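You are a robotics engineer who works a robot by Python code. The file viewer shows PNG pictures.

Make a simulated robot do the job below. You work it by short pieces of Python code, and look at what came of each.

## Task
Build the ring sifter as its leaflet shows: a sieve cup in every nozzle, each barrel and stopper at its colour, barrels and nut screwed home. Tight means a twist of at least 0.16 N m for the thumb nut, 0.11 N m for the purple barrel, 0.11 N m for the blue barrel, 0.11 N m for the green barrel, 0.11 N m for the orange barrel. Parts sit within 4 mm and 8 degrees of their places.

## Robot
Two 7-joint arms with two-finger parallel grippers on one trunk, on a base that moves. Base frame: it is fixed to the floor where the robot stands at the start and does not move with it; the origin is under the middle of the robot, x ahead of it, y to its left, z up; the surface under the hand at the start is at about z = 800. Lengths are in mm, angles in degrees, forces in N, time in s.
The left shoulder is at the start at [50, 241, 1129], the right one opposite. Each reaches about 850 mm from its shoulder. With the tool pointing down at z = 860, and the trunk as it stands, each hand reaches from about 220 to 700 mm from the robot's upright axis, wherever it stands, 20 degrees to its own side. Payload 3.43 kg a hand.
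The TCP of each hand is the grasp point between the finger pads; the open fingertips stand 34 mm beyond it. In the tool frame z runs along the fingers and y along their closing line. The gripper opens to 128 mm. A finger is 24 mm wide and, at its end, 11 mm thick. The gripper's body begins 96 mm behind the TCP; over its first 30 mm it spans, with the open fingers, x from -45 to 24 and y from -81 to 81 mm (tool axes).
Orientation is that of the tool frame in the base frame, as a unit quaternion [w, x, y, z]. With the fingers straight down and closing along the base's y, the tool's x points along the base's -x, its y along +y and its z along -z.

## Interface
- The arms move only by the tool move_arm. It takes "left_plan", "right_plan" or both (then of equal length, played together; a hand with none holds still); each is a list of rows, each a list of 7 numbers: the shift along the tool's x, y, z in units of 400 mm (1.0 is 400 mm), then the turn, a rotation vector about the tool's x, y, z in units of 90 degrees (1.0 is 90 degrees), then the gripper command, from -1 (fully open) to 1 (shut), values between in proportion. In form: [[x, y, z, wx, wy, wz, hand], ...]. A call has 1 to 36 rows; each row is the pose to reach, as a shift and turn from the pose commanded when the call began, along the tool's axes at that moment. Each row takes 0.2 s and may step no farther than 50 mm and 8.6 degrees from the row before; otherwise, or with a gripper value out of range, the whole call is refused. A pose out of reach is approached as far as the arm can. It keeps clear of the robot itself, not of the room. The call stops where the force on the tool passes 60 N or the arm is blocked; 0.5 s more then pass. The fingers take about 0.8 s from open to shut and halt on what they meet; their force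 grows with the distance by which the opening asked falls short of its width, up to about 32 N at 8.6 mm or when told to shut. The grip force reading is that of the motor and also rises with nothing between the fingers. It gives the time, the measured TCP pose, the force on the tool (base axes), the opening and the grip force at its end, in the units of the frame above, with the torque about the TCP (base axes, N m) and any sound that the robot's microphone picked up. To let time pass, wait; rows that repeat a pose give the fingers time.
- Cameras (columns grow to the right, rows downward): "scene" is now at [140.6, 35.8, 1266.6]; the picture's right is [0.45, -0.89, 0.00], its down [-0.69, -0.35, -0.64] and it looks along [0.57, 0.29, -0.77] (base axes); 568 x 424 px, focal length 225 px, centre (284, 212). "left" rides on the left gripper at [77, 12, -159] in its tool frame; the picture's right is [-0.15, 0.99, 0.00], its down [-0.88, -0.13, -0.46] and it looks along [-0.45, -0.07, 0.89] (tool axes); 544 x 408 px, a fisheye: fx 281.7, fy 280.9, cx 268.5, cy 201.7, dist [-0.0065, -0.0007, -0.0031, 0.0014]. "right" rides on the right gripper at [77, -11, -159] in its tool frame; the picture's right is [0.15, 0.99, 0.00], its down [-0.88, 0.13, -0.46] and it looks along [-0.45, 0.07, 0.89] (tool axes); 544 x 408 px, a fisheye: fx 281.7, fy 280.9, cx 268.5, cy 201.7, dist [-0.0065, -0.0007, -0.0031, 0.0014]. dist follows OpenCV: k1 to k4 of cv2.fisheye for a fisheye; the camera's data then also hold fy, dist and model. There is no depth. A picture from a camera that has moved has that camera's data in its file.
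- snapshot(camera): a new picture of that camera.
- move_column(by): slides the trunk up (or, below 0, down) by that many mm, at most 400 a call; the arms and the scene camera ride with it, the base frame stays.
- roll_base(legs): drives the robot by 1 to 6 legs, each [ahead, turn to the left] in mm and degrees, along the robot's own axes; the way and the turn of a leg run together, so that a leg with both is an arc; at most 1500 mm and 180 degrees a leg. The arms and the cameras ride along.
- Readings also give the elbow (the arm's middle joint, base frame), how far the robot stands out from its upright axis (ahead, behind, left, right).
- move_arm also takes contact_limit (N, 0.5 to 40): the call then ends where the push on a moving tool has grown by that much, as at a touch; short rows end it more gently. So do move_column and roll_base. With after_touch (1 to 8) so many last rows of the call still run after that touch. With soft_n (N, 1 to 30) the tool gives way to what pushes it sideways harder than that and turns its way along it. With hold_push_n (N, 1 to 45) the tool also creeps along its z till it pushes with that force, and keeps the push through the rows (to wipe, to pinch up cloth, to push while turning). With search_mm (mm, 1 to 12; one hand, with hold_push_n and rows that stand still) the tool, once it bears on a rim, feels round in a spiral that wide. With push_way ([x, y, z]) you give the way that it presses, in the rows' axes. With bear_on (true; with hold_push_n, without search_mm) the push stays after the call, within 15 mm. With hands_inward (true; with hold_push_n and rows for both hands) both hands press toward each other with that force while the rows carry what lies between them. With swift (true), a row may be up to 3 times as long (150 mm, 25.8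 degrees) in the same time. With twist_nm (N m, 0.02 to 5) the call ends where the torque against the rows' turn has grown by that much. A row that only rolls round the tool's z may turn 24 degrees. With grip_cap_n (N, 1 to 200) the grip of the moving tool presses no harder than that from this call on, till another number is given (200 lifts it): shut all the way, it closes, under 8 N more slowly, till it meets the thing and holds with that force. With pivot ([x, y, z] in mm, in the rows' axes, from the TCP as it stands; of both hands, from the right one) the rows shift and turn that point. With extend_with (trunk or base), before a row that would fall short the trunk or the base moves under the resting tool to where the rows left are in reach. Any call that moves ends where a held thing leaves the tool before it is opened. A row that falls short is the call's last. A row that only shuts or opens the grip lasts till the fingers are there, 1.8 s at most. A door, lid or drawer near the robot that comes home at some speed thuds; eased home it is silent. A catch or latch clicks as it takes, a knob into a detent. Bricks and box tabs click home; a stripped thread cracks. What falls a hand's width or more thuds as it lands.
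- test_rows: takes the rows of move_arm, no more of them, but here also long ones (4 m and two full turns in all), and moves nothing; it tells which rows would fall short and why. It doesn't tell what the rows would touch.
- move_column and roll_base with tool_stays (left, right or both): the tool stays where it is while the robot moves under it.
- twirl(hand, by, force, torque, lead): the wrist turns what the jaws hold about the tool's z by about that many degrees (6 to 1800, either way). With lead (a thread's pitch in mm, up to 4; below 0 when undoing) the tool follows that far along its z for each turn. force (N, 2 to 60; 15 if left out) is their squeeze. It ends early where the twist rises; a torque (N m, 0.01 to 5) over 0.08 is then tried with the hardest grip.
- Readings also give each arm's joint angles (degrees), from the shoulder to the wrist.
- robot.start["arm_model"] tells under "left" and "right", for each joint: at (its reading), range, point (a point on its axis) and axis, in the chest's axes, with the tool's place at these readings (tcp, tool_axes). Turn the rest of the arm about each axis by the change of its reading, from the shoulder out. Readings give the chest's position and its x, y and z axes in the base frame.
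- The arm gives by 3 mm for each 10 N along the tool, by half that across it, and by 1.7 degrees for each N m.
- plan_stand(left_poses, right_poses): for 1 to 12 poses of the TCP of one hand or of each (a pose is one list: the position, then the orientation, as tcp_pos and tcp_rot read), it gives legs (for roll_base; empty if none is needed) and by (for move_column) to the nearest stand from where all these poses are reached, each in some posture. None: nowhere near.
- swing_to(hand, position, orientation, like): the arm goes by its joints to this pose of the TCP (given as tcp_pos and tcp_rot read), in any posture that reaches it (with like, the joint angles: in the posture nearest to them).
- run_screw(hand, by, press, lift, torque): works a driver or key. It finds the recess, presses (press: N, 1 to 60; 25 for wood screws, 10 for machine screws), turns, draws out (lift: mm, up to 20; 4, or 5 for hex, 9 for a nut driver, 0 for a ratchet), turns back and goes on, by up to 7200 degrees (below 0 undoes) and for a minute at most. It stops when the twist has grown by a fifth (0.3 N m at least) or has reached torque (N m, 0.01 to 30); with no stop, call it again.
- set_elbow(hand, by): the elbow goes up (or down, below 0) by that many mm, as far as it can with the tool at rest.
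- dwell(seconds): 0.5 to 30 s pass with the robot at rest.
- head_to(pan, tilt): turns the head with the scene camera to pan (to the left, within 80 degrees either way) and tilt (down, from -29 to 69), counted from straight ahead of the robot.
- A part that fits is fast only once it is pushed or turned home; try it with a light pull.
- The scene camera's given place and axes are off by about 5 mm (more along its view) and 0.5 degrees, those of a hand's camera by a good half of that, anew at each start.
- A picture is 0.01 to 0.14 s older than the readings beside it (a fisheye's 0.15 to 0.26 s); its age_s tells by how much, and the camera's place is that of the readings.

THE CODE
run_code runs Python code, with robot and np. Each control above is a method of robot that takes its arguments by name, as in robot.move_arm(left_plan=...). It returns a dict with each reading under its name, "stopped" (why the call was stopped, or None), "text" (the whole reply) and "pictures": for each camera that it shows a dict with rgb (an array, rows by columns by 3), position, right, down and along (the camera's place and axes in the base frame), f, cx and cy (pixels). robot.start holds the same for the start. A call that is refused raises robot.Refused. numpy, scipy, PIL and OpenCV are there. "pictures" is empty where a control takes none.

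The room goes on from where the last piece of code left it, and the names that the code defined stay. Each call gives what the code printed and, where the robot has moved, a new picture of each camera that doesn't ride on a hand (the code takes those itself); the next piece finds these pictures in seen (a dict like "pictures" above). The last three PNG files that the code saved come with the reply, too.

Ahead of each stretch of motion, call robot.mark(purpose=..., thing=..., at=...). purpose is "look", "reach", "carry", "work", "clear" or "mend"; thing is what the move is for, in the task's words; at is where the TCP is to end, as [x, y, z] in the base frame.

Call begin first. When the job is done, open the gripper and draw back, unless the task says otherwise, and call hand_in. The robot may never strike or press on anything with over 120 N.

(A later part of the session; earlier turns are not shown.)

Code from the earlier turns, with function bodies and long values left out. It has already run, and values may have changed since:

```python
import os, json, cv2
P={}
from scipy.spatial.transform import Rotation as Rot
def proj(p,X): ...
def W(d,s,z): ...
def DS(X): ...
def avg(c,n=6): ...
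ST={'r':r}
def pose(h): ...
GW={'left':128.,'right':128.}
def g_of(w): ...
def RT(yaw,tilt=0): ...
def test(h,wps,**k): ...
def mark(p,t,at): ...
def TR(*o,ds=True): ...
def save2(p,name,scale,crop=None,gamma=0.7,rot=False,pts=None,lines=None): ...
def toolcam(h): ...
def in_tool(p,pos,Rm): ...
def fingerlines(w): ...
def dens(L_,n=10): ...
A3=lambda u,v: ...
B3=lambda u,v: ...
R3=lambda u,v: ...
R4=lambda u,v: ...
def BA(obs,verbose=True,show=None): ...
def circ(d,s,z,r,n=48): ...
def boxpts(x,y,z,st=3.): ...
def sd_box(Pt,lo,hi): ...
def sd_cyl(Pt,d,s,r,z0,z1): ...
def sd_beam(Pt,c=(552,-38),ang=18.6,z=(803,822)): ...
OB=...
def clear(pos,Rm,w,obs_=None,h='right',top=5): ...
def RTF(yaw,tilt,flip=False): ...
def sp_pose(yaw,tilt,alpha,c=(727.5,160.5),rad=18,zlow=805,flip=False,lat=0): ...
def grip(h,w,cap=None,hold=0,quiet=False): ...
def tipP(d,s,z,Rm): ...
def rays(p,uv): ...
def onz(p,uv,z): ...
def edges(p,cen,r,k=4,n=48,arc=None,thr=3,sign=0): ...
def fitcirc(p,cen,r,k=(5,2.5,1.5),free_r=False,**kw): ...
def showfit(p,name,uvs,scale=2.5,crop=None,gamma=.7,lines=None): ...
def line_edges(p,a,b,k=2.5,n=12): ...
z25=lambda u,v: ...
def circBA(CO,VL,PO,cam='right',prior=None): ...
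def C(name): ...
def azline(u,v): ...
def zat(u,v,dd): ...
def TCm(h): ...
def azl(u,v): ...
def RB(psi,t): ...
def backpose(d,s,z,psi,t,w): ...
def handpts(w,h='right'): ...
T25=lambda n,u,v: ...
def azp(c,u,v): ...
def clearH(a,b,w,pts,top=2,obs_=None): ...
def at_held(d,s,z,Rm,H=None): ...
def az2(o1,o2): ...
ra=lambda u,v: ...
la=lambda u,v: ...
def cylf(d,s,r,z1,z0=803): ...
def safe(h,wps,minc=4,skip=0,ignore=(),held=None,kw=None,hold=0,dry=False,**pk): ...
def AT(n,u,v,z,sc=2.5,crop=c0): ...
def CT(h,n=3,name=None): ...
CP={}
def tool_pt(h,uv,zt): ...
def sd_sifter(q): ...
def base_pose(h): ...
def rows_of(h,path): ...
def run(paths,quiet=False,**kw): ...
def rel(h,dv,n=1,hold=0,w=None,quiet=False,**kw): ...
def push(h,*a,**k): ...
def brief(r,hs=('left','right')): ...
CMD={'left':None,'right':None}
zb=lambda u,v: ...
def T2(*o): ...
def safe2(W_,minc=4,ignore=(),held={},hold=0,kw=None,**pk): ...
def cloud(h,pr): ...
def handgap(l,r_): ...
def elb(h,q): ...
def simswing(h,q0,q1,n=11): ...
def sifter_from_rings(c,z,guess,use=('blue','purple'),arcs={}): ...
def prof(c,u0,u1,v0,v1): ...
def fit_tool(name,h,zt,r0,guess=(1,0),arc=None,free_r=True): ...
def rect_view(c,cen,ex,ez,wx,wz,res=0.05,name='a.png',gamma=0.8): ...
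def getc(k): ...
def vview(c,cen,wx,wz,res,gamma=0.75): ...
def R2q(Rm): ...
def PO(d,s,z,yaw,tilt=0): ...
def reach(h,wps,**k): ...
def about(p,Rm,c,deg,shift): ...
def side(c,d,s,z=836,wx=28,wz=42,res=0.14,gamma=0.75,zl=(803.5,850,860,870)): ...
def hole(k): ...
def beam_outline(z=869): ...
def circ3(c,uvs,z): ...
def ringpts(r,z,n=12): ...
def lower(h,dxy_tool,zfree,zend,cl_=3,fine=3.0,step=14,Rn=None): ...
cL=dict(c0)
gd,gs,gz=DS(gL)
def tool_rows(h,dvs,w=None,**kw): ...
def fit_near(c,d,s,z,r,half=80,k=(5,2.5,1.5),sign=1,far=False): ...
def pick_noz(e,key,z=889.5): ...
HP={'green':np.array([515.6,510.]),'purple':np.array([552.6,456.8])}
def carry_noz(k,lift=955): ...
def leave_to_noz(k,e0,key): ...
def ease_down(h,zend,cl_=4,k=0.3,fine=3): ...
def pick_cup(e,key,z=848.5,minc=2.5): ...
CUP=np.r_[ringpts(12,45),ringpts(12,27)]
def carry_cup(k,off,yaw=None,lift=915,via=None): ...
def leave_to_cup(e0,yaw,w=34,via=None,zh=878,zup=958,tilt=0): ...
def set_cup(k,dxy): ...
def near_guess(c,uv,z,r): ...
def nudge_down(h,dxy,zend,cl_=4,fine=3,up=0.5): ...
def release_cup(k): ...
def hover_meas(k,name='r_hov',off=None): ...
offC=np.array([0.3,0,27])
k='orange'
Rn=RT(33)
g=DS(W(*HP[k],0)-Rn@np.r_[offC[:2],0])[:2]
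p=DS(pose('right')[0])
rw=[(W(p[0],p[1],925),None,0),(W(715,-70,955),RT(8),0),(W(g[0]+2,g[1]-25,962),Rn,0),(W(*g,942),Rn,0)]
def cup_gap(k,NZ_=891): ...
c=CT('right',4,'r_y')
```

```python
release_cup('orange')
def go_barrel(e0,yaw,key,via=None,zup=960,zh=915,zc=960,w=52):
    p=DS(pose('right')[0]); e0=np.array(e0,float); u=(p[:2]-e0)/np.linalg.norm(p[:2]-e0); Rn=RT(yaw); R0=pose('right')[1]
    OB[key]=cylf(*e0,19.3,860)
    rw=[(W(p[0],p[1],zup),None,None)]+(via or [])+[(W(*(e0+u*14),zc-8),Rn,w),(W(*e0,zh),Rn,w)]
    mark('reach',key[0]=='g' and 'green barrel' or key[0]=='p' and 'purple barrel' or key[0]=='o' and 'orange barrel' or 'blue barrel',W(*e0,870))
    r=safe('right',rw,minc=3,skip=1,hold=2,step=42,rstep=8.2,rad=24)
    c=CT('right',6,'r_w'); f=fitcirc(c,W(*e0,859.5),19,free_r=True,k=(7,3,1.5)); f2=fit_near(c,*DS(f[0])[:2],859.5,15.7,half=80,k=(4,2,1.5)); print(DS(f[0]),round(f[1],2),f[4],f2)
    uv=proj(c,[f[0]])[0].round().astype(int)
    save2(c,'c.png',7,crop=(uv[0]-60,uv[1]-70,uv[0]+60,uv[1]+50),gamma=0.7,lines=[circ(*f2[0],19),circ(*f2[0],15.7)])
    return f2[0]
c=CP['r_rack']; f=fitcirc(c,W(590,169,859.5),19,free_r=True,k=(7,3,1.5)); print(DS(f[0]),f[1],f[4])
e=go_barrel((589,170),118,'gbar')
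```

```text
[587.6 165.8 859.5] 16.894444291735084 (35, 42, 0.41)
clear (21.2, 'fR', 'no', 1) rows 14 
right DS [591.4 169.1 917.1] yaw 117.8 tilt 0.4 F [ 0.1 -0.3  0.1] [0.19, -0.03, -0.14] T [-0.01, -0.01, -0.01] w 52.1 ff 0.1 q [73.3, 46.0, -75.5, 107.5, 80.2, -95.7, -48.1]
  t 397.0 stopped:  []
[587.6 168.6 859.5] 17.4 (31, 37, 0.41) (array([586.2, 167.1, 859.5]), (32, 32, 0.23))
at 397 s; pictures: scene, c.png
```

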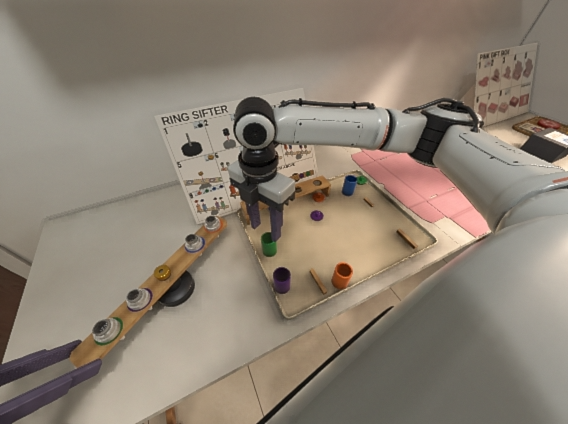

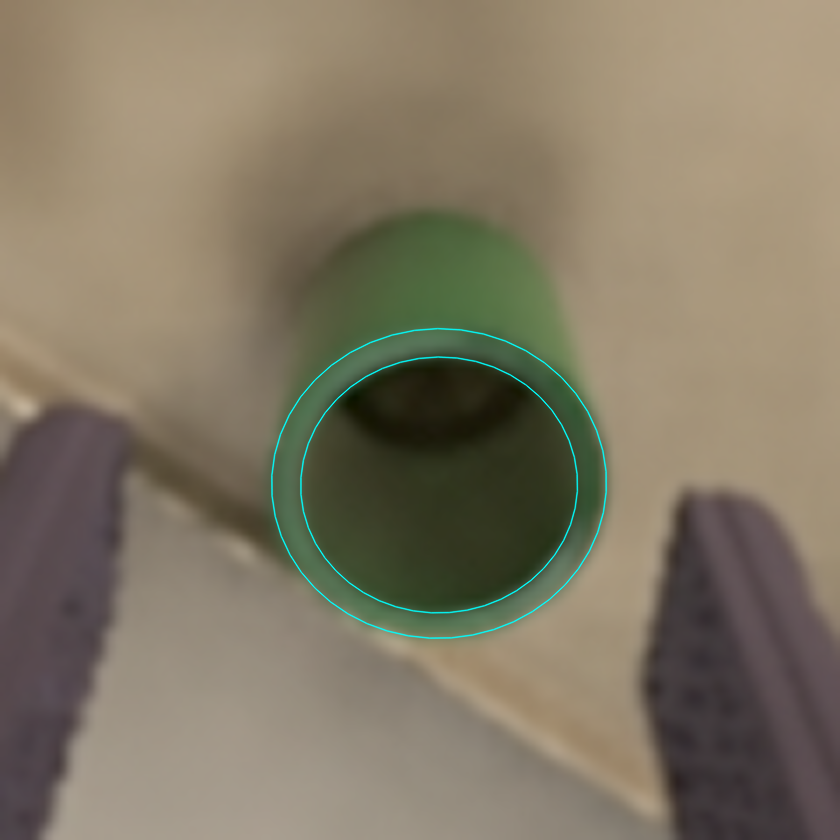

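```python
def barrel_in_hand(name='r_bar',ztop=None,file='a.png'):
    c=CT('right',8,name); p,Rm=pose('right'); zt=ztop
    t=DS(p+Rm@[0,0,zt]); f=fit_near(c,*t,15.7,half=80,k=(4,2,1.5)); f3=fit_near(c,*f[0],19,half=70,k=(2.5,1.5),sign=0,far=True)
    o1=Rm.T@(W(*f[0])-p); o3=Rm.T@(W(*f3[0])-p); print('top near/far',o1.round(2),f[1],o3.round(2),f3[1])
    t=DS(p+Rm@[(o1[0]+o3[0])/2,0,zt+56]); f4=fit_near(c,*t,19,half=55,k=(3,1.5,1.2),sign=0); o4=Rm.T@(W(*f4[0])-p); print('foot',o4.round(2),f4[1])
    save2(c,file,7,crop=(205,115,325,245),gamma=0.7,lines=[circ(*f[0],15.7),circ(*f3[0],19),circ(*f4[0],19)])
    return (o1+o3)/2,o4
def pick_barrel(e,key,z=870):
    p,Rm=pose('right'); t=W(e[0],e[1],z)+Rm[:,0]*0.8; CMD['right']=None
    OB[key]=cylf(e[0],e[1],19.3,860)
    r=safe('right',[(np.r_[t[:2],p[2]-14],Rm,None),(t,Rm,None)],minc=3,step=16,hold=1)
    r=grip('right',0,cap=200,hold=1); del OB[key]
    assert 35<r['right_gripper_width']<39
    return barrel_in_hand(ztop=pose('right')[0][2]-859.5)
ob,of=pick_barrel(e,'gbar')
```

```text
clear (7.1, 'fR', 'gbar', 2) rows 5 
right DS [585.5 166.8 869.9] yaw 117.8 tilt 0.4 F [-0.8 -0.5 -0.8]  T [0.0, -0.04, -0.04] w 52.1 ff 0.1 q [68.3, 46.5, -77.8, 107.2, 75.3, -90.7, -48.7]
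  t 398.4 stopped:  []
right DS [585.4 166.8 869.7] yaw 117.8 tilt 0.4 F [ 0.2 -0.6 -0.3] [0.0, 0.07, -0.05] T [0.02, 0.0, 0.01] w 37.9 ff 31.9 q [68.3, 46.5, -77.8, 107.2, 75.2, -90.7, -48.7]
  t 399.6 stopped:  []
top near/far [ 0.33  0.3  10.2 ] (19, 19, 0.23) [ 0.06  0.16 10.2 ] (27, 27, 0.22)
foot [-0.12 -0.54 66.2 ] (22, 22, 0.12)
at 400 s; pictures: scene, a.png
```

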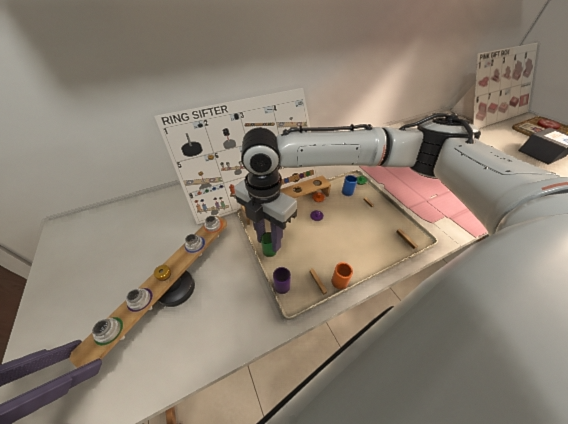

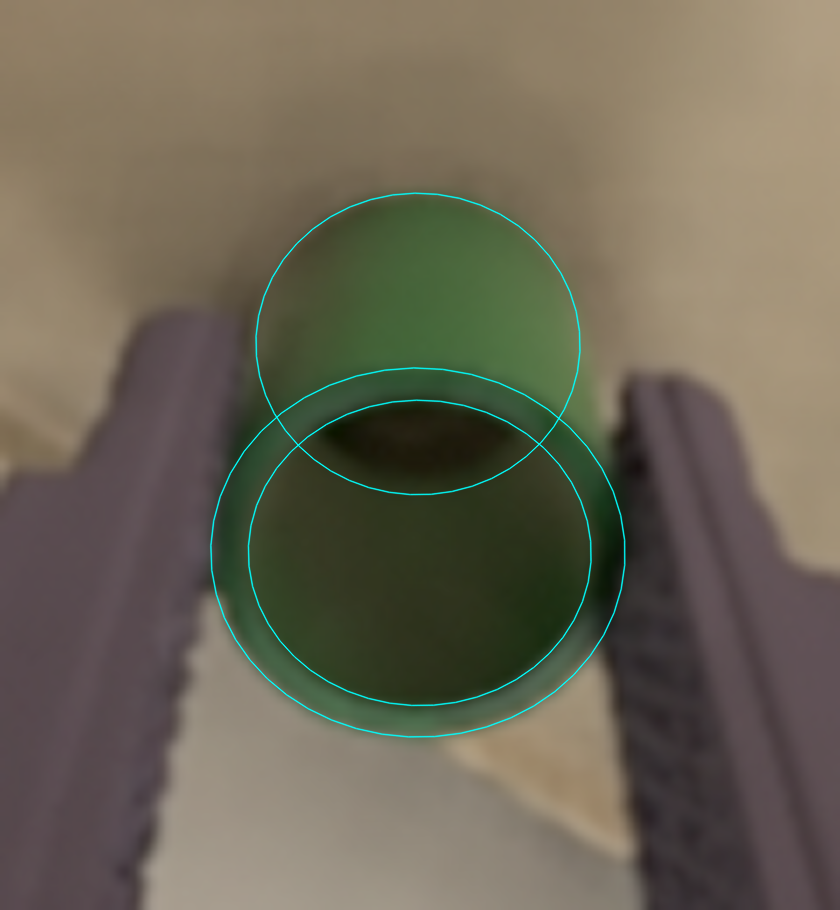

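```python
BAR=np.r_[ringpts(19,66.5,16),ringpts(19,38,16),ringpts(19,10,16)]
HP['green']=np.array([515.0,510.5]); HP['purple']=np.array([552.3,457.0]); HP['blue']=np.array([638.5,335.5]); HP['orange']=np.array([675.3,280.5])
def bar_meas(k,zb=870.5,name='r_hov'):
    c=CT('right',8,name); p,Rm=pose('right')
    cp=DS(c['position']); a=np.degrees(np.arctan2(cp[1]-HP[k][1],cp[0]-HP[k][0])); best=None
    for dx in (-4,-2,0,2,4):
        g=HP[k]+dx*np.array([np.cos(np.radians(a)),np.sin(np.radians(a))])
        try: f=fitcirc(c,W(*g,zb),23,arc=[(a-80,a+80)],k=(3,2,1.5))
        except Exception: continue
        sc_=f[4][0]-10*f[4][2]
        if best is None or sc_>best[0]: best=(sc_,f)
    f=best[1]; print('ring',DS(f[0]),f[4],(Rm.T@(f[0]-p)).round(2))
    e,q=fit_near(c,*DS(f[0])[:2],zb,19,half=70,k=(2,1.5,1.2),sign=0); o=Rm.T@(W(*e)-p); print('collar foot',q,o.round(2))
    save2(c,'b.png',9,crop=(215,100,315,200),gamma=0.7,lines=[circ(*e,19),circ(*DS(f[0]),23),circ(e[0],e[1],zb+18,16)])
    return o
p=DS(pose('right')[0]); g=HP['green']; Rn=RT(213)
rw=[(W(p[0],p[1],950),None,0),(W(570,240,988),RT(140),0),(W(g[0]+2,g[1]-22,988),RT(209),0),(W(*g,970),Rn,0)]
lp=(*pose('left'),48)
print(min(handgap(lp,(W(*g,z),RT(y),39)) for z in (946,) for y in range(-90,230,15)))
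mark('carry','green barrel',W(*g,950))
r=safe('right',rw,held=BAR,minc=-0.5,hold=2,step=42,rstep=8.2,rad=35)
offH=bar_meas('green')
cl=CT('left',6,'l_y'); cL['rgb']=cl['rgb']; save2(cL,'c.png',9,crop=(235,195,335,285),gamma=0.7)
```

```text
31.3
clear (6.4, 'held', 'floor', 0) rows 16 
right DS [514.9 510.3 967.8] yaw -146.6 tilt 0.2 F [-0.4  0.4  0.3] [-0.11, 0.08, -0.56] T [0.01, 0.0, -0.01] w 37.9 ff 32.0 q [88.1, -14.9, -83.4, 64.2, 85.1, -95.7, -124.4]
  t 403.4 stopped:  []
ring [514.7 509.5 870.5] (20, 20, 0.32) [-0.98  0.39 97.3 ]
collar foot (23, 23, 0.38) [-1.74 -0.07 97.29]
at 403 s; pictures: scene, b.png, c.png
```

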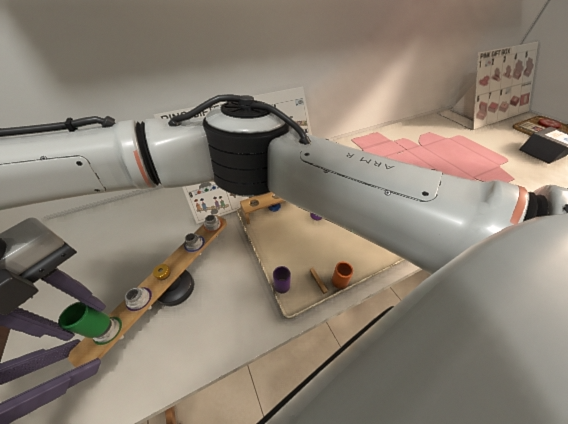

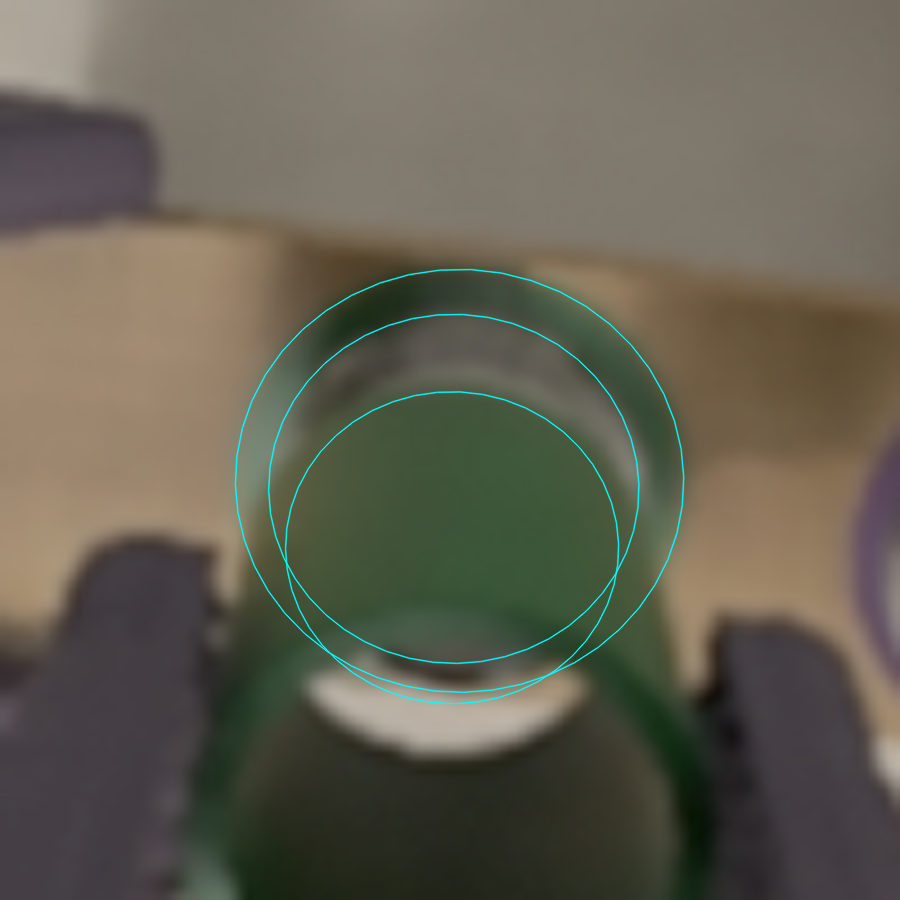

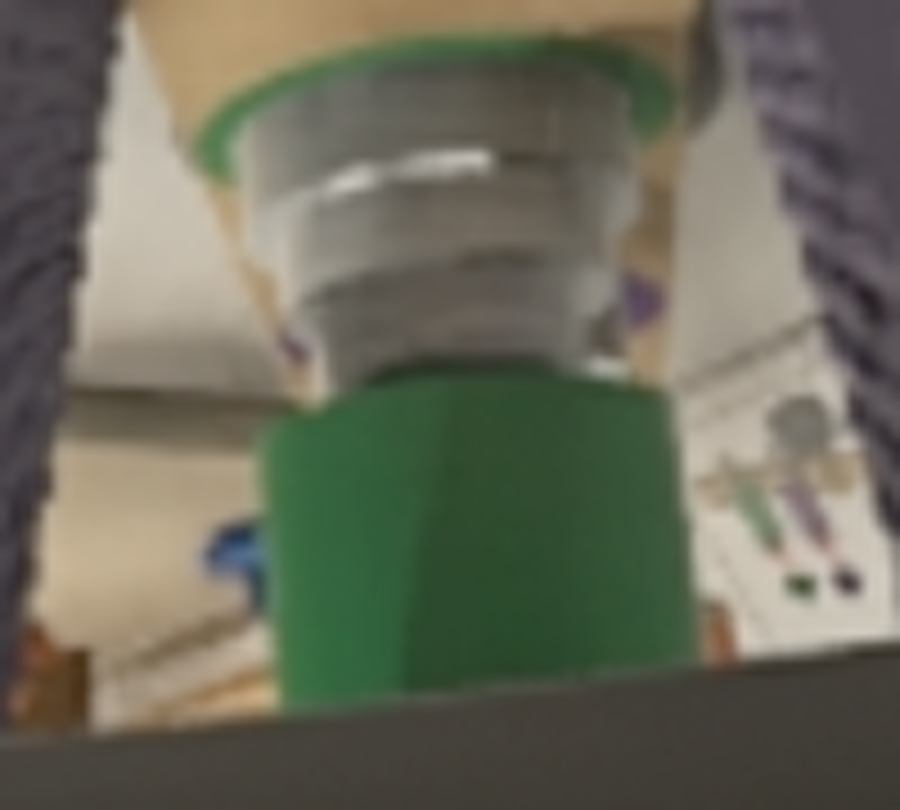

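```python
r=nudge_down('right',[-0.3,0.4],944,cl_=3,fine=4,up=-2)
cl=CT('left',8,'l_y'); cL['rgb']=cl['rgb']; save2(cL,'c.png',10,crop=(235,185,335,270),gamma=0.7,lines=[circ(gd,gs,gz+9.7,19),circ(gd,gs,gz+17.7,19)])
c=CT('right',6,'r_y'); save2(c,'b.png',9,crop=(215,100,315,200),gamma=0.7)
```

```text
right DS [515.6 510.2 953.6] yaw -146.6 tilt 0.1 F [ 0.6 -0.4  1.4]  T [0.01, -0.04, 0.0] w 37.9 ff 32.1 q [86.4, -14.7, -84.4, 64.5, 83.9, -94.5, -124.2]
  t 405.2 stopped: stopped in row 7 (right hand): the force on the tool changed by as much as was asked; the commanded pose now l []
at 405 s; pictures: scene, c.png, b.png
```

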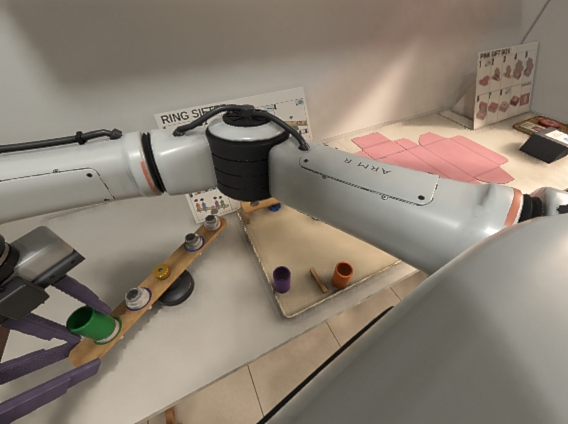

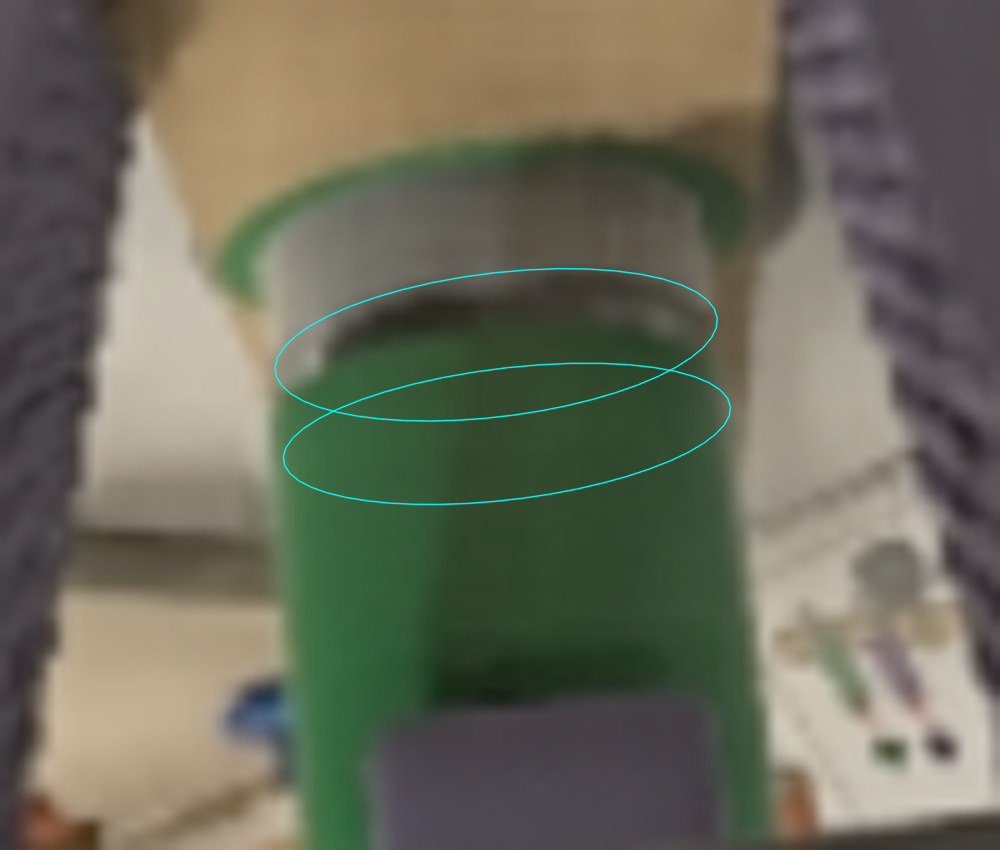

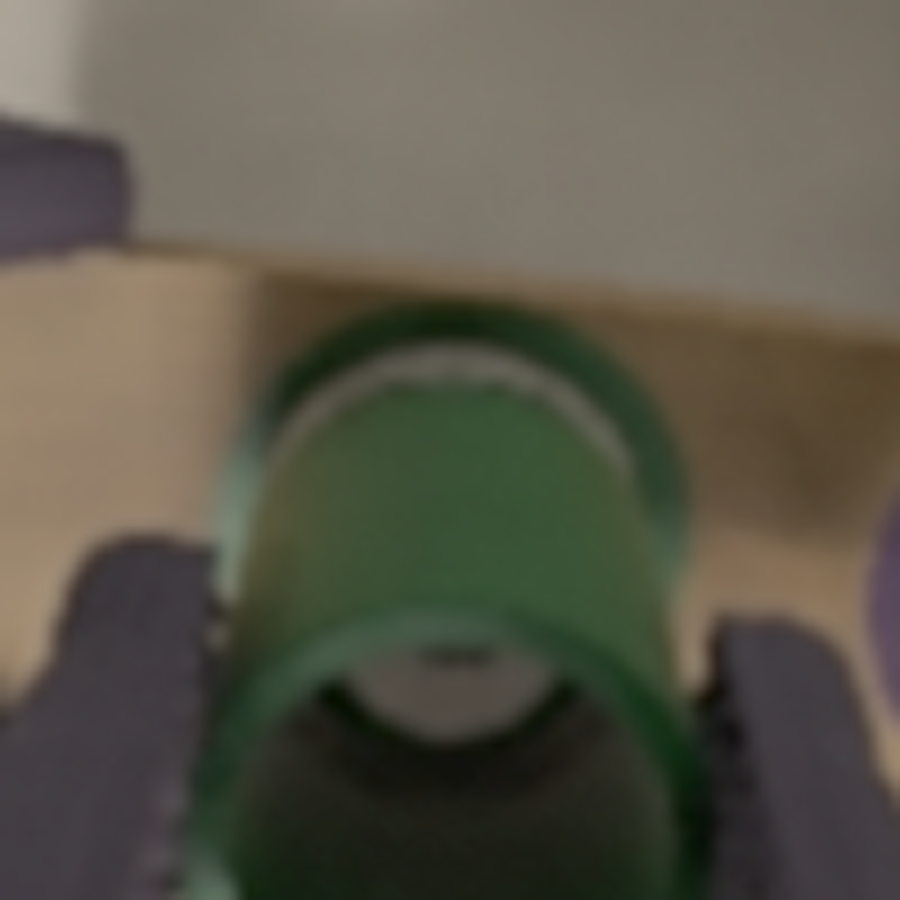

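```python
def stroke(h,deg,push_,twist,rate=20,pivot=None,tail=True):
    a=[0,0]; x=0; st=6
    while x<deg-1e-6:
        x=min(deg,x+min(st,max(5,(deg-x)*0.6))); a.append(x); st=min(rate,st*2)
    rows=[[0,0,0,0,0,float(v)/90,g_of(GW[h])] for v in a]
    kw={} if pivot is None else {'pivot':[float(v) for v in pivot]}
    R0=pose(h)[1]; j0=ST['r'][h+'_joint angles'][6]
    r=robot.move_arm(**{h+'_plan':rows},hold_push_n=push_,twist_nm=twist,**kw); ST['r']=r; CMD[h]=None; brief(r)
    print('rolled',round(r[h+'_joint angles'][6]-j0),'rows',len(rows)); print(r['stopped']); return r
mark('work','green barrel',pose('right')[0]-[0,0,4])
r=stroke('right',270,12,0.16)
cl=CT('left',8,'l_y'); cL['rgb']=cl['rgb']; save2(cL,'c.png',10,crop=(235,185,335,270),gamma=0.7,lines=[circ(gd,gs,gz+9.7,19),circ(gd,gs,gz+17.7,19)])
```

```text
left DS [477.7 562.7 887.5] yaw -54.8 tilt 39.9 F [ 0.2 -0.7  0.4]  T [0.05, -0.05, 0.02] w 47.2 ff 32.1 q [2.7, 53.2, -9.0, 124.4, 76.7, -71.6, -31.9]
right DS [512.9 510.8 948.4] yaw -56.6 tilt 0.8 F [ 1.3  0.8 12.9]  T [-0.13, -0.11, 0.03] w 37.9 ff 31.9 q [73.6, -17.5, -68.3, 65.1, 63.0, -106.2, 142.3]
  t 409.3 stopped:  []
rolled 266 rows 19
None
at 409 s; pictures: scene, c.png
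```

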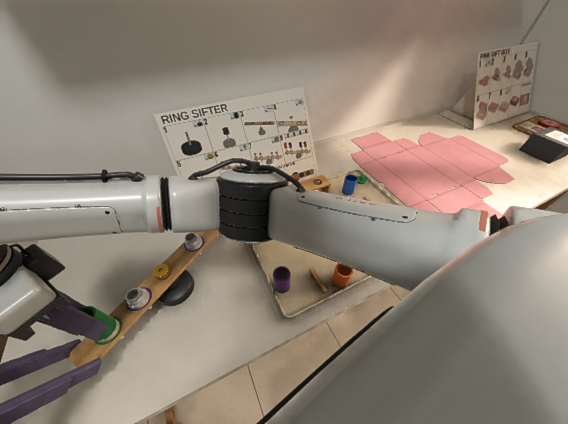

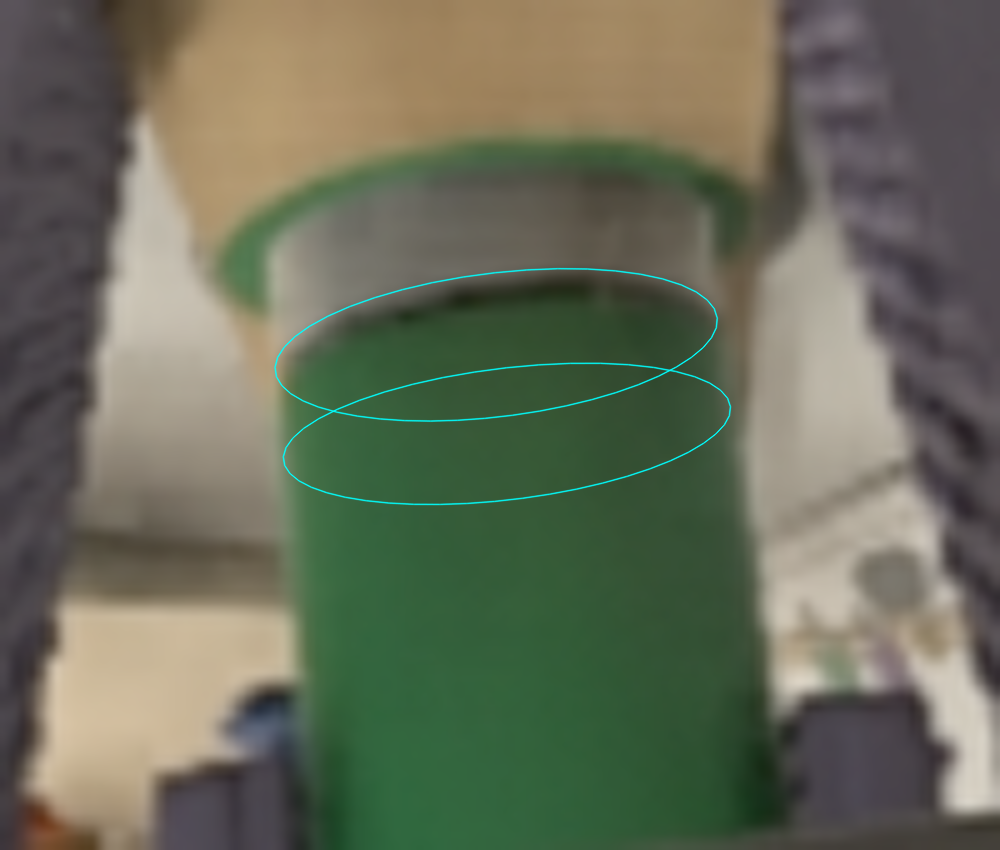

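```python
def backstroke(h,deg,w,dz=-4,dxy=(0,0)):
    a=[0]; x=0; st=8
    while x<deg-1e-6:
        x=min(deg,x+min(st,max(6,(deg-x)*0.65))); a.append(x); st=min(23.5,st*2.2)
    fr=[0]+[1]*(len(a)-1)
    rows=[[float(dxy[0]*f/400),float(dxy[1]*f/400),float(dz*f/400),0,0,-float(v)/90,g_of(w)] for v,f in zip(a,fr)]
    rows.append(rows[-1])
    r=robot.move_arm(**{h+'_plan':rows}); ST['r']=r; CMD[h]=None; GW[h]=w; brief(r,(h,)); return r
r=backstroke('right',270,47)
ob,of=barrel_in_hand('r_b2',ztop=pose('right')[0][2]-(872+9.7+1.8+56))
cl=CT('left',8,'l_y'); cL['rgb']=cl['rgb']; save2(cL,'c.png',10,crop=(235,185,335,270),gamma=0.7,lines=[circ(gd,gs,gz+9.7,19),circ(gd,gs,gz+17.7,19)])
```

```text
right DS [514.1 509.1 947. ] yaw -146.8 tilt 0.2 F [-1.  -1.2 -0.5]  T [-0.01, 0.02, 0.0] w 46.6 ff 0.0 q [87.1, -14.8, -86.1, 64.2, 85.4, -93.2, -124.3]
  t 413.9 stopped:  []
top near/far [ 1.15 -0.13  7.5 ] (22, 22, 0.38) [ 0.96 -0.38  7.5 ] (27, 27, 0.1)
foot [ 3.34 -1.   63.49] (22, 22, 0.23)
at 414 s; pictures: scene, a.png, c.png
```

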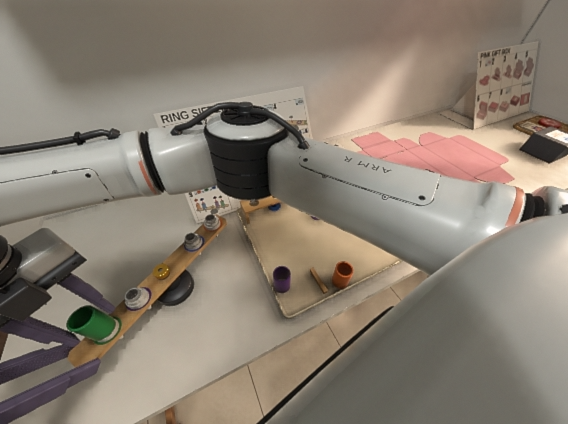

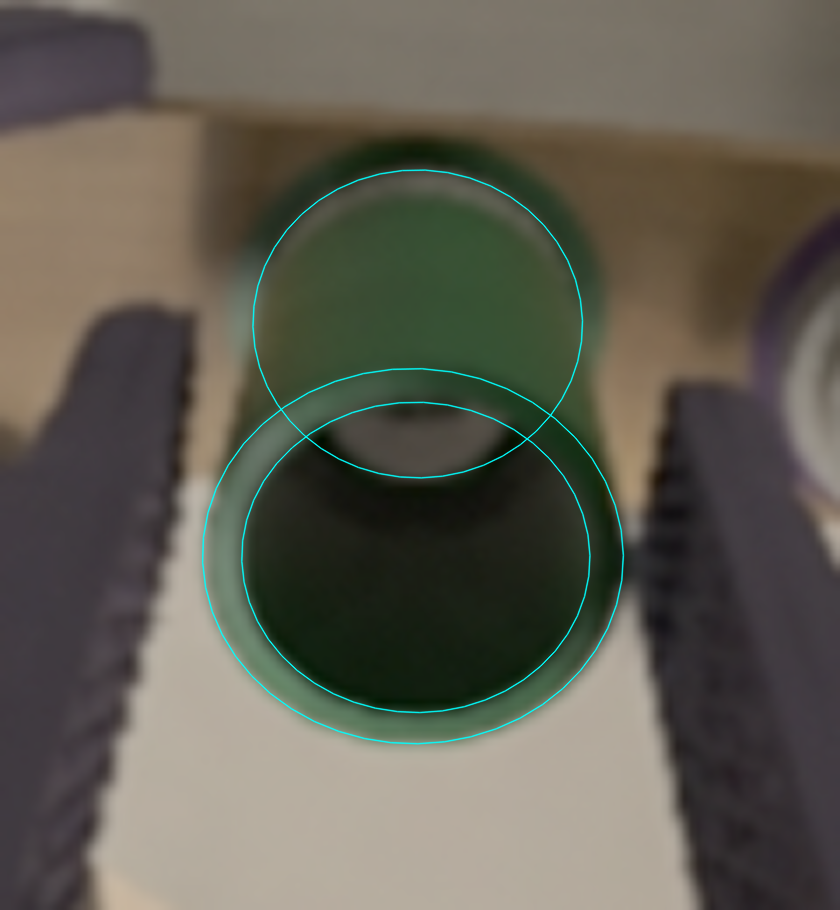

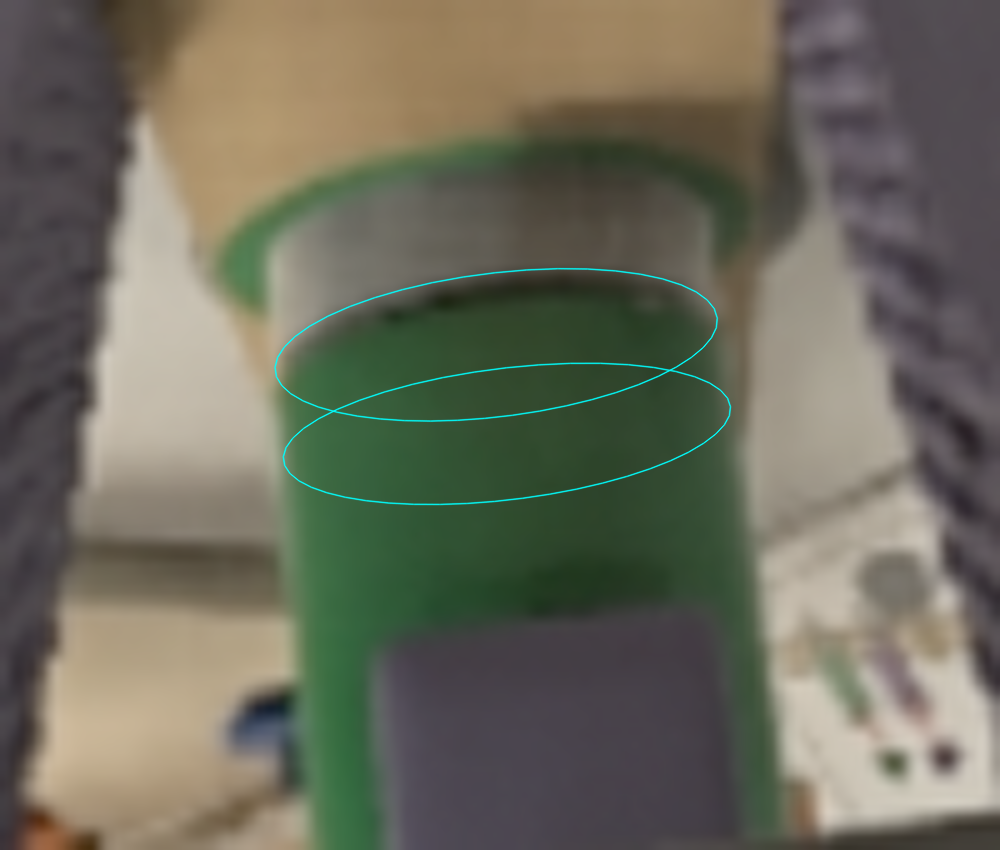

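```python
r=robot.move_arm(right_plan=[[0.7/400,-0.2/400,0,0,0,0,g_of(42)],[0.7/400,-0.2/400,0,0,0,0,1]]); ST['r']=r; GW['right']=0; brief(r,('right',))
r=stroke('right',270,22,0.16,rate=10)
cl=CT('left',8,'l_y'); cL['rgb']=cl['rgb']; save2(cL,'c.png',10,crop=(235,185,335,270),gamma=0.7,lines=[circ(gd,gs,gz+9.7,19),circ(gd,gs,gz+17.7,19)])
```

```text
right DS [514.6 511.2 947.7] yaw -146.6 tilt 0.3 F [ 0.4 -0.1  0.2]  T [-0.02, -0.02, 0.03] w 38.0 ff 31.8 q [87.2, -15.0, -86.0, 63.8, 85.4, -93.3, -124.5]
  t 415.2 stopped:  []
left DS [479.3 561.9 886.5] yaw -54.9 tilt 39.3 F [0.7 1.4 0.4]  T [0.07, 0.17, -0.06] w 47.2 ff 32.0 q [3.4, 53.2, -9.6, 124.2, 76.4, -72.0, -31.6]
right DS [515.2 512.1 944.5] yaw -50.6 tilt 0.5 F [-2.1 -1.4  2.2]  T [-0.06, 0.1, -0.01] w 37.6 ff 31.7 q [73.9, -17.9, -69.3, 63.6, 63.8, -105.4, 136.0]
  t 421.9 stopped: stopped in row 30 (right hand): the torque grew by the amount asked; the commanded pose is now the measured on []
rolled 260 rows 31
stopped in row 30 (right hand): the torque grew by the amount asked; the commanded pose is now the measured one
at 422 s; pictures: scene, c.png
```

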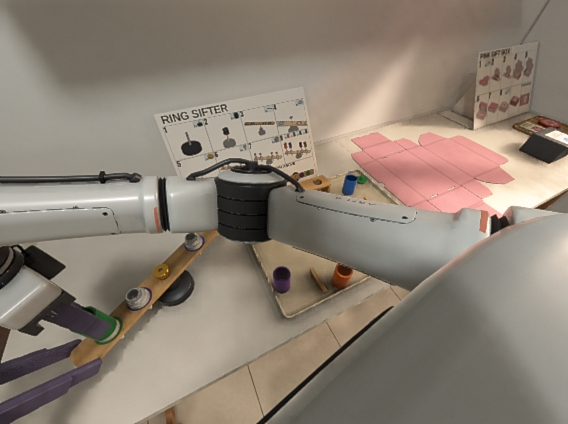

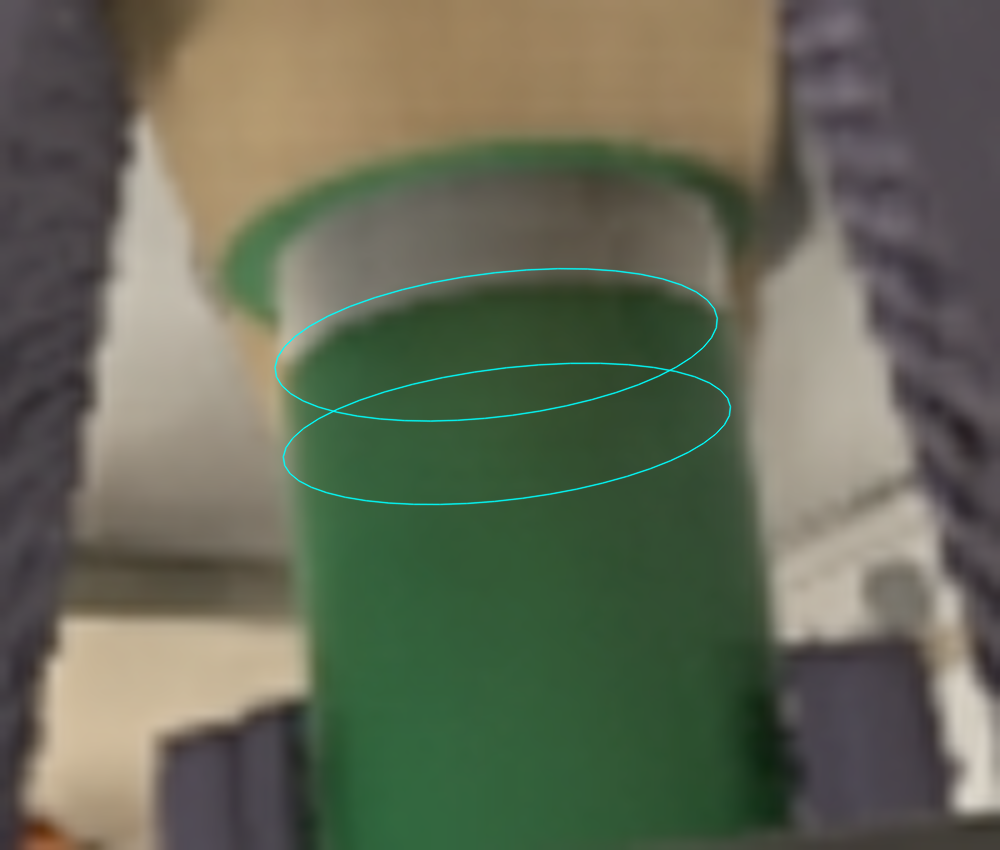

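```python
def snug(h,push_,twist,deg=24,rate=2,pre=5):
    a=[0]*pre+list(np.arange(rate,deg+.1,rate))+[deg]
    rows=[[0,0,0,0,0,float(v)/90,g_of(GW[h])] for v in a]
    R0=pose(h)[1]
    r=robot.move_arm(**{h+'_plan':rows},hold_push_n=push_,twist_nm=twist); ST['r']=r; CMD[h]=None; brief(r)
    print('turned',np.degrees(Rot.from_matrix(R0.T@pose(h)[1]).as_rotvec()).round(1),'rows',len(rows)); print(r['stopped']); return r
r=snug('right',30,0.19)
cl=CT('left',8,'l_y'); cL['rgb']=cl['rgb']; save2(cL,'c.png',10,crop=(235,185,335,270),gamma=0.7,lines=[circ(gd,gs,gz+9.7,19),circ(gd,gs,gz+17.7,19)])
```

```text
left DS [478.9 561.5 882. ] yaw -55.0 tilt 39.1 F [0.4 1.2 0.1]  T [-0.01, 0.09, -0.09] w 47.2 ff 32.2 q [3.5, 52.9, -10.2, 123.6, 76.0, -72.0, -32.1]
right DS [513.7 513.2 940. ] yaw -70.2 tilt 0.5 F [-0.8 -2.5  4.6]  T [-0.05, 0.03, 0.01] w 37.6 ff 31.7 q [72.4, -18.4, -68.3, 63.4, 61.4, -105.6, 154.9]
  t 426.5 stopped: stopped in row 17 (right hand): the torque grew by the amount asked; the commanded pose is now the measured on []
turned [-0.3  0.2 19.5] rows 18
stopped in row 17 (right hand): the torque grew by the amount asked; the commanded pose is now the measured one
at 426 s; pictures: scene, c.png
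```

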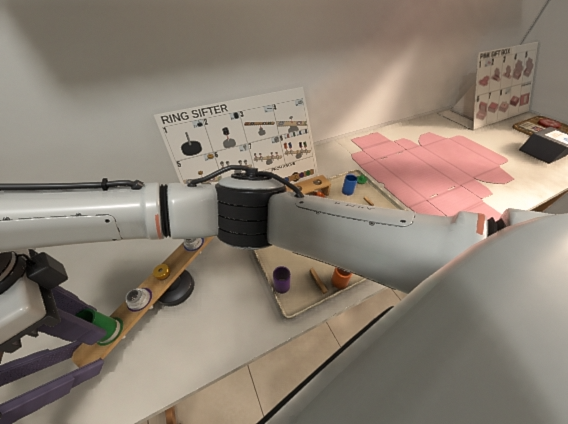

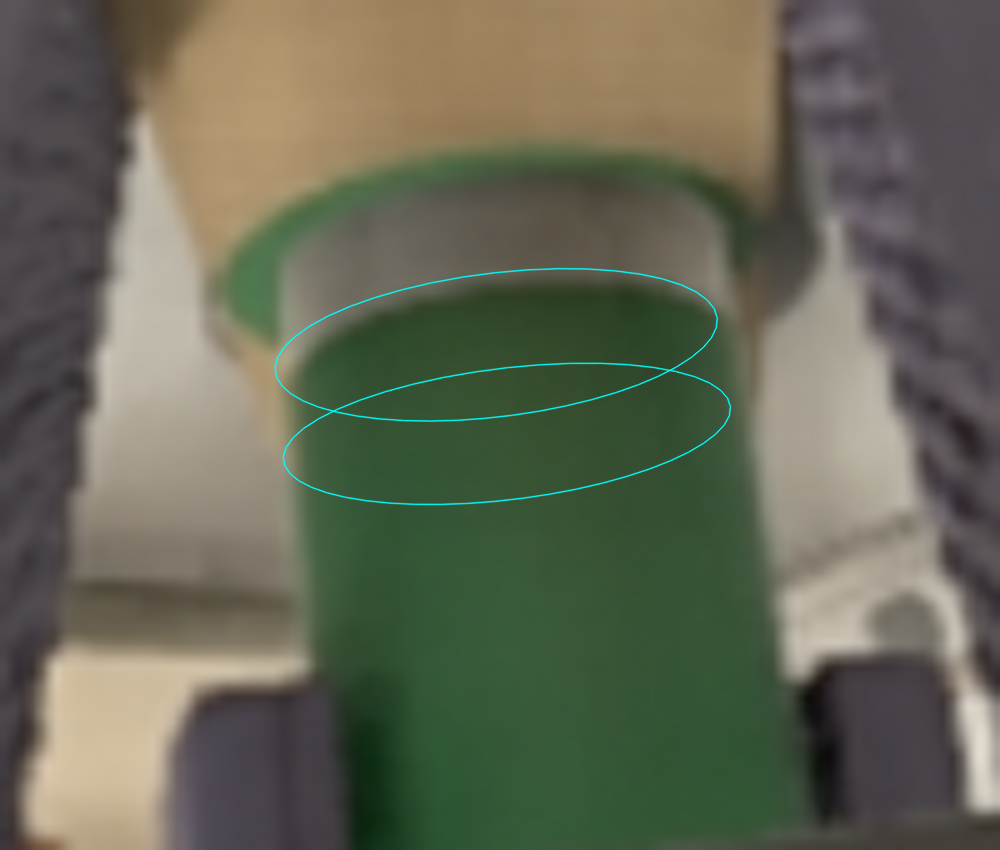

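```python
mark('clear','green barrel',pose('right')[0]+[0,0,60])
pl,Rl=pose('left'); up=Rl.T@np.array([0,0,1.0])
lrow=lambda z:[float(x*z/400) for x in up]+[0,0,0,1]
r=robot.move_arm(right_plan=[[0,0,0,0,0,0,g_of(50)],[0,0,-4/400,0,0,0,g_of(50)],[0,0,-8/400,0,0,0,g_of(50)],[0,0,-8/400,0,0,0,g_of(50)],[0,0,-8/400,0,0,0,g_of(50)]],left_plan=[lrow(0),lrow(3),lrow(5.5),lrow(5.5),lrow(5.5)])
ST['r']=r; GW['right']=50; CMD['right']=CMD['left']=None; brief(r)
cl=CT('left',8,'l_y'); cL['rgb']=cl['rgb']; save2(cL,'c.png',10,crop=(235,185,335,270),gamma=0.7,lines=[circ(gd,gs,gz+9.7,19),circ(gd,gs,gz+17.7,19)])
save2(avg('scene',4),'a.png',5,crop=(50,200,250,390))
```

```text
left DS [477.7 562.  886.2] yaw -54.8 tilt 38.6 F [0.1 0.4 1. ] [-0.03, 0.0, -0.09] T [0.12, 0.15, -0.04] w 47.2 ff 31.9 q [4.1, 53.2, -10.2, 124.1, 76.2, -72.7, -31.2]
right DS [514.1 514.4 947.6] yaw -70.1 tilt 0.5 F [ 0.4 -0.8  0.4] [-0.41, -0.02, 0.0] T [0.02, 0.01, 0.01] w 49.7 ff 0.1 q [75.3, -17.8, -70.6, 63.7, 65.7, -104.3, 156.2]
  t 428.2 stopped:  []
at 428 s; pictures: scene, c.png, a.png
```

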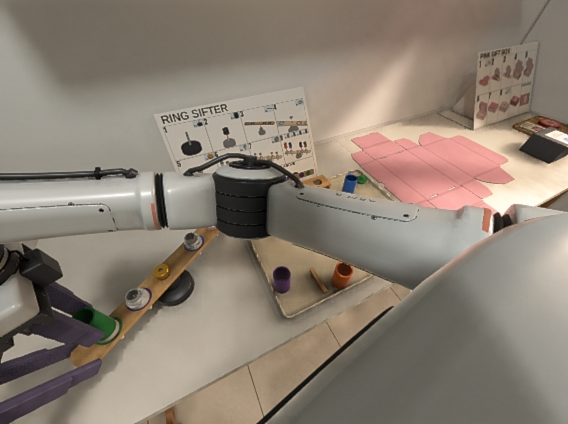

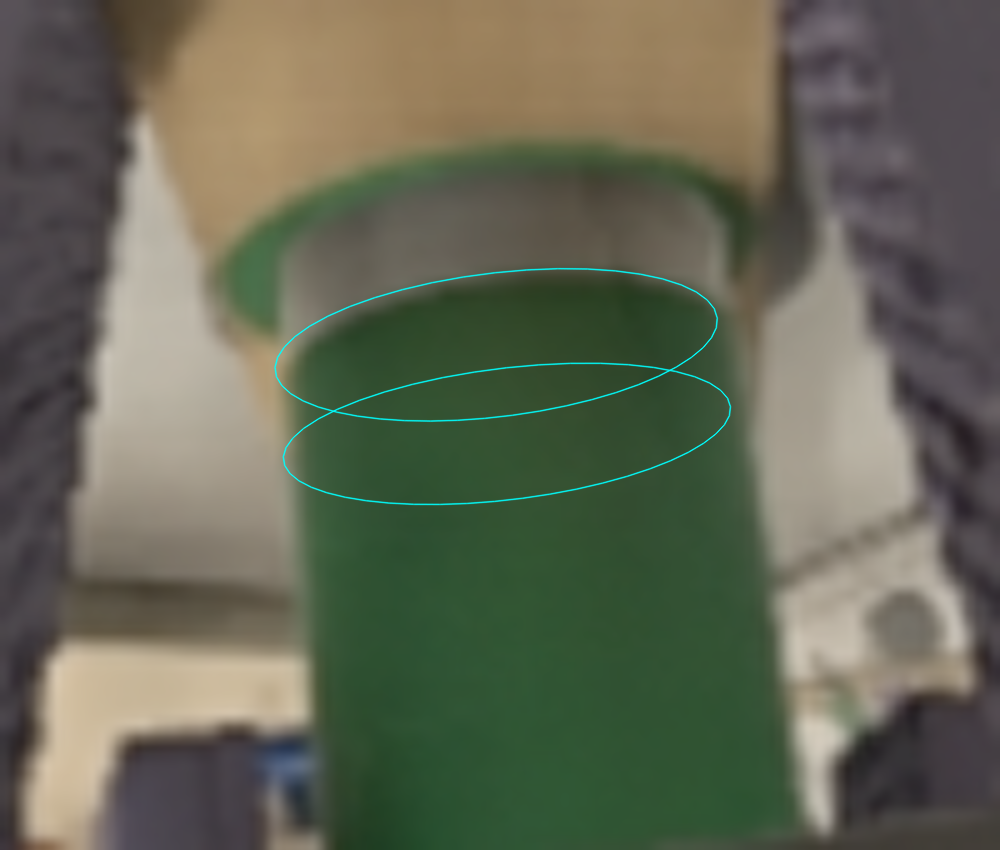

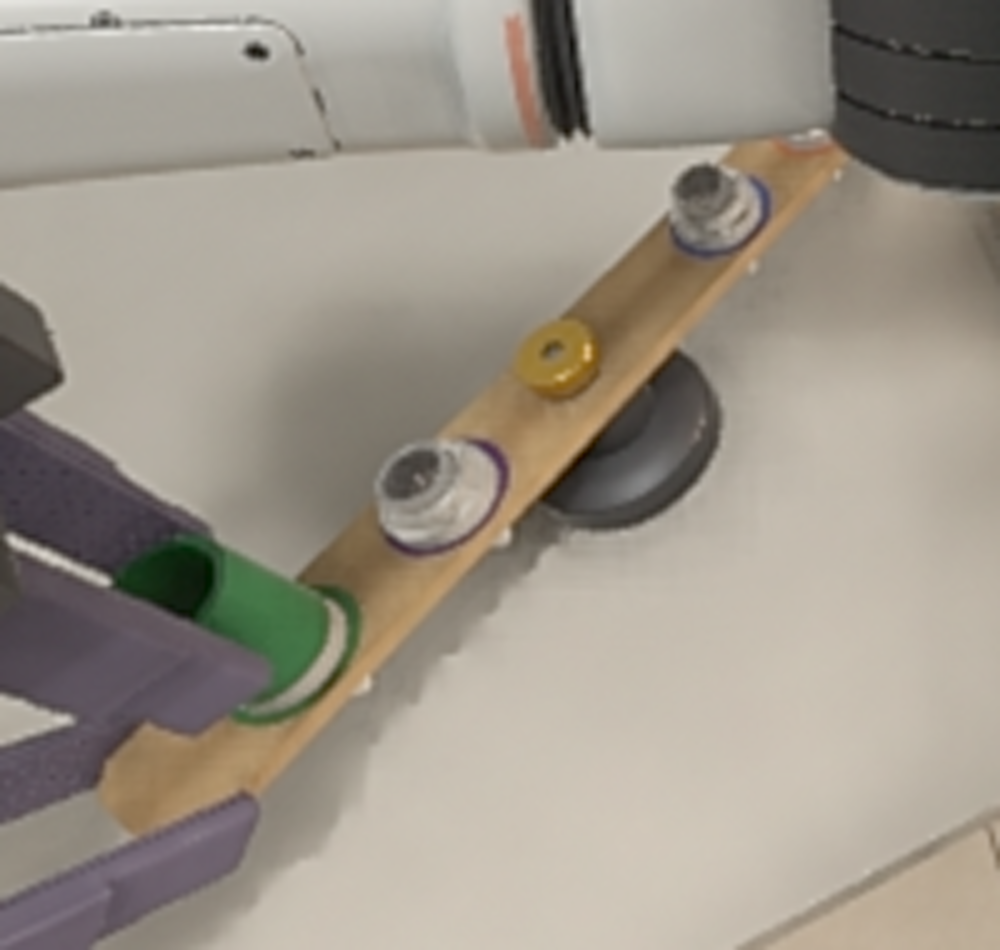

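```python
s2=avg('scene',8); s1=P['sc_j']; P['sc_2']=s2
def shift(a,b,box):
    A=a['rgb'][box[1]:box[3],box[0]:box[2]].astype(np.float32); B=b['rgb'][box[1]-8:box[3]+8,box[0]-8:box[2]+8].astype(np.float32)
    A=cv2.resize(A,None,fx=5,fy=5,interpolation=cv2.INTER_CUBIC); B=cv2.resize(B,None,fx=5,fy=5,interpolation=cv2.INTER_CUBIC)
    m=cv2.matchTemplate(B,A,cv2.TM_CCOEFF_NORMED); _,mx,_,loc=cv2.minMaxLoc(m); return (np.array(loc)/5-8).round(1),round(mx,2)
print('tray corner',shift(s1,s2,(270,305,300,325)),'purple barrel',shift(s1,s2,(270,265,294,296)),'nut',shift(s1,s2,(154,264,173,283)),'leaflet',shift(s1,s2,(160,110,260,140)))
cr=CT('right',8,'r_z'); save2(cr,'a.png',2.2,lines=[circ(*HP[k],871,23) for k in HP]+[circ(586.2,409.8,822,42),circ(586.2,409.8,888,15)])
save2(CT('left',6,'l_y'),'b.png',2.2)
```

```text
tray corner (array([-7.2,  8. ]), 0.68) purple barrel (array([-0.2, -1.4]), 0.98) nut (array([-1.4, -2. ]), 0.72) leaflet (array([-1. , -2.8]), 0.95)
at 428 s; pictures: a.png, b.png
```

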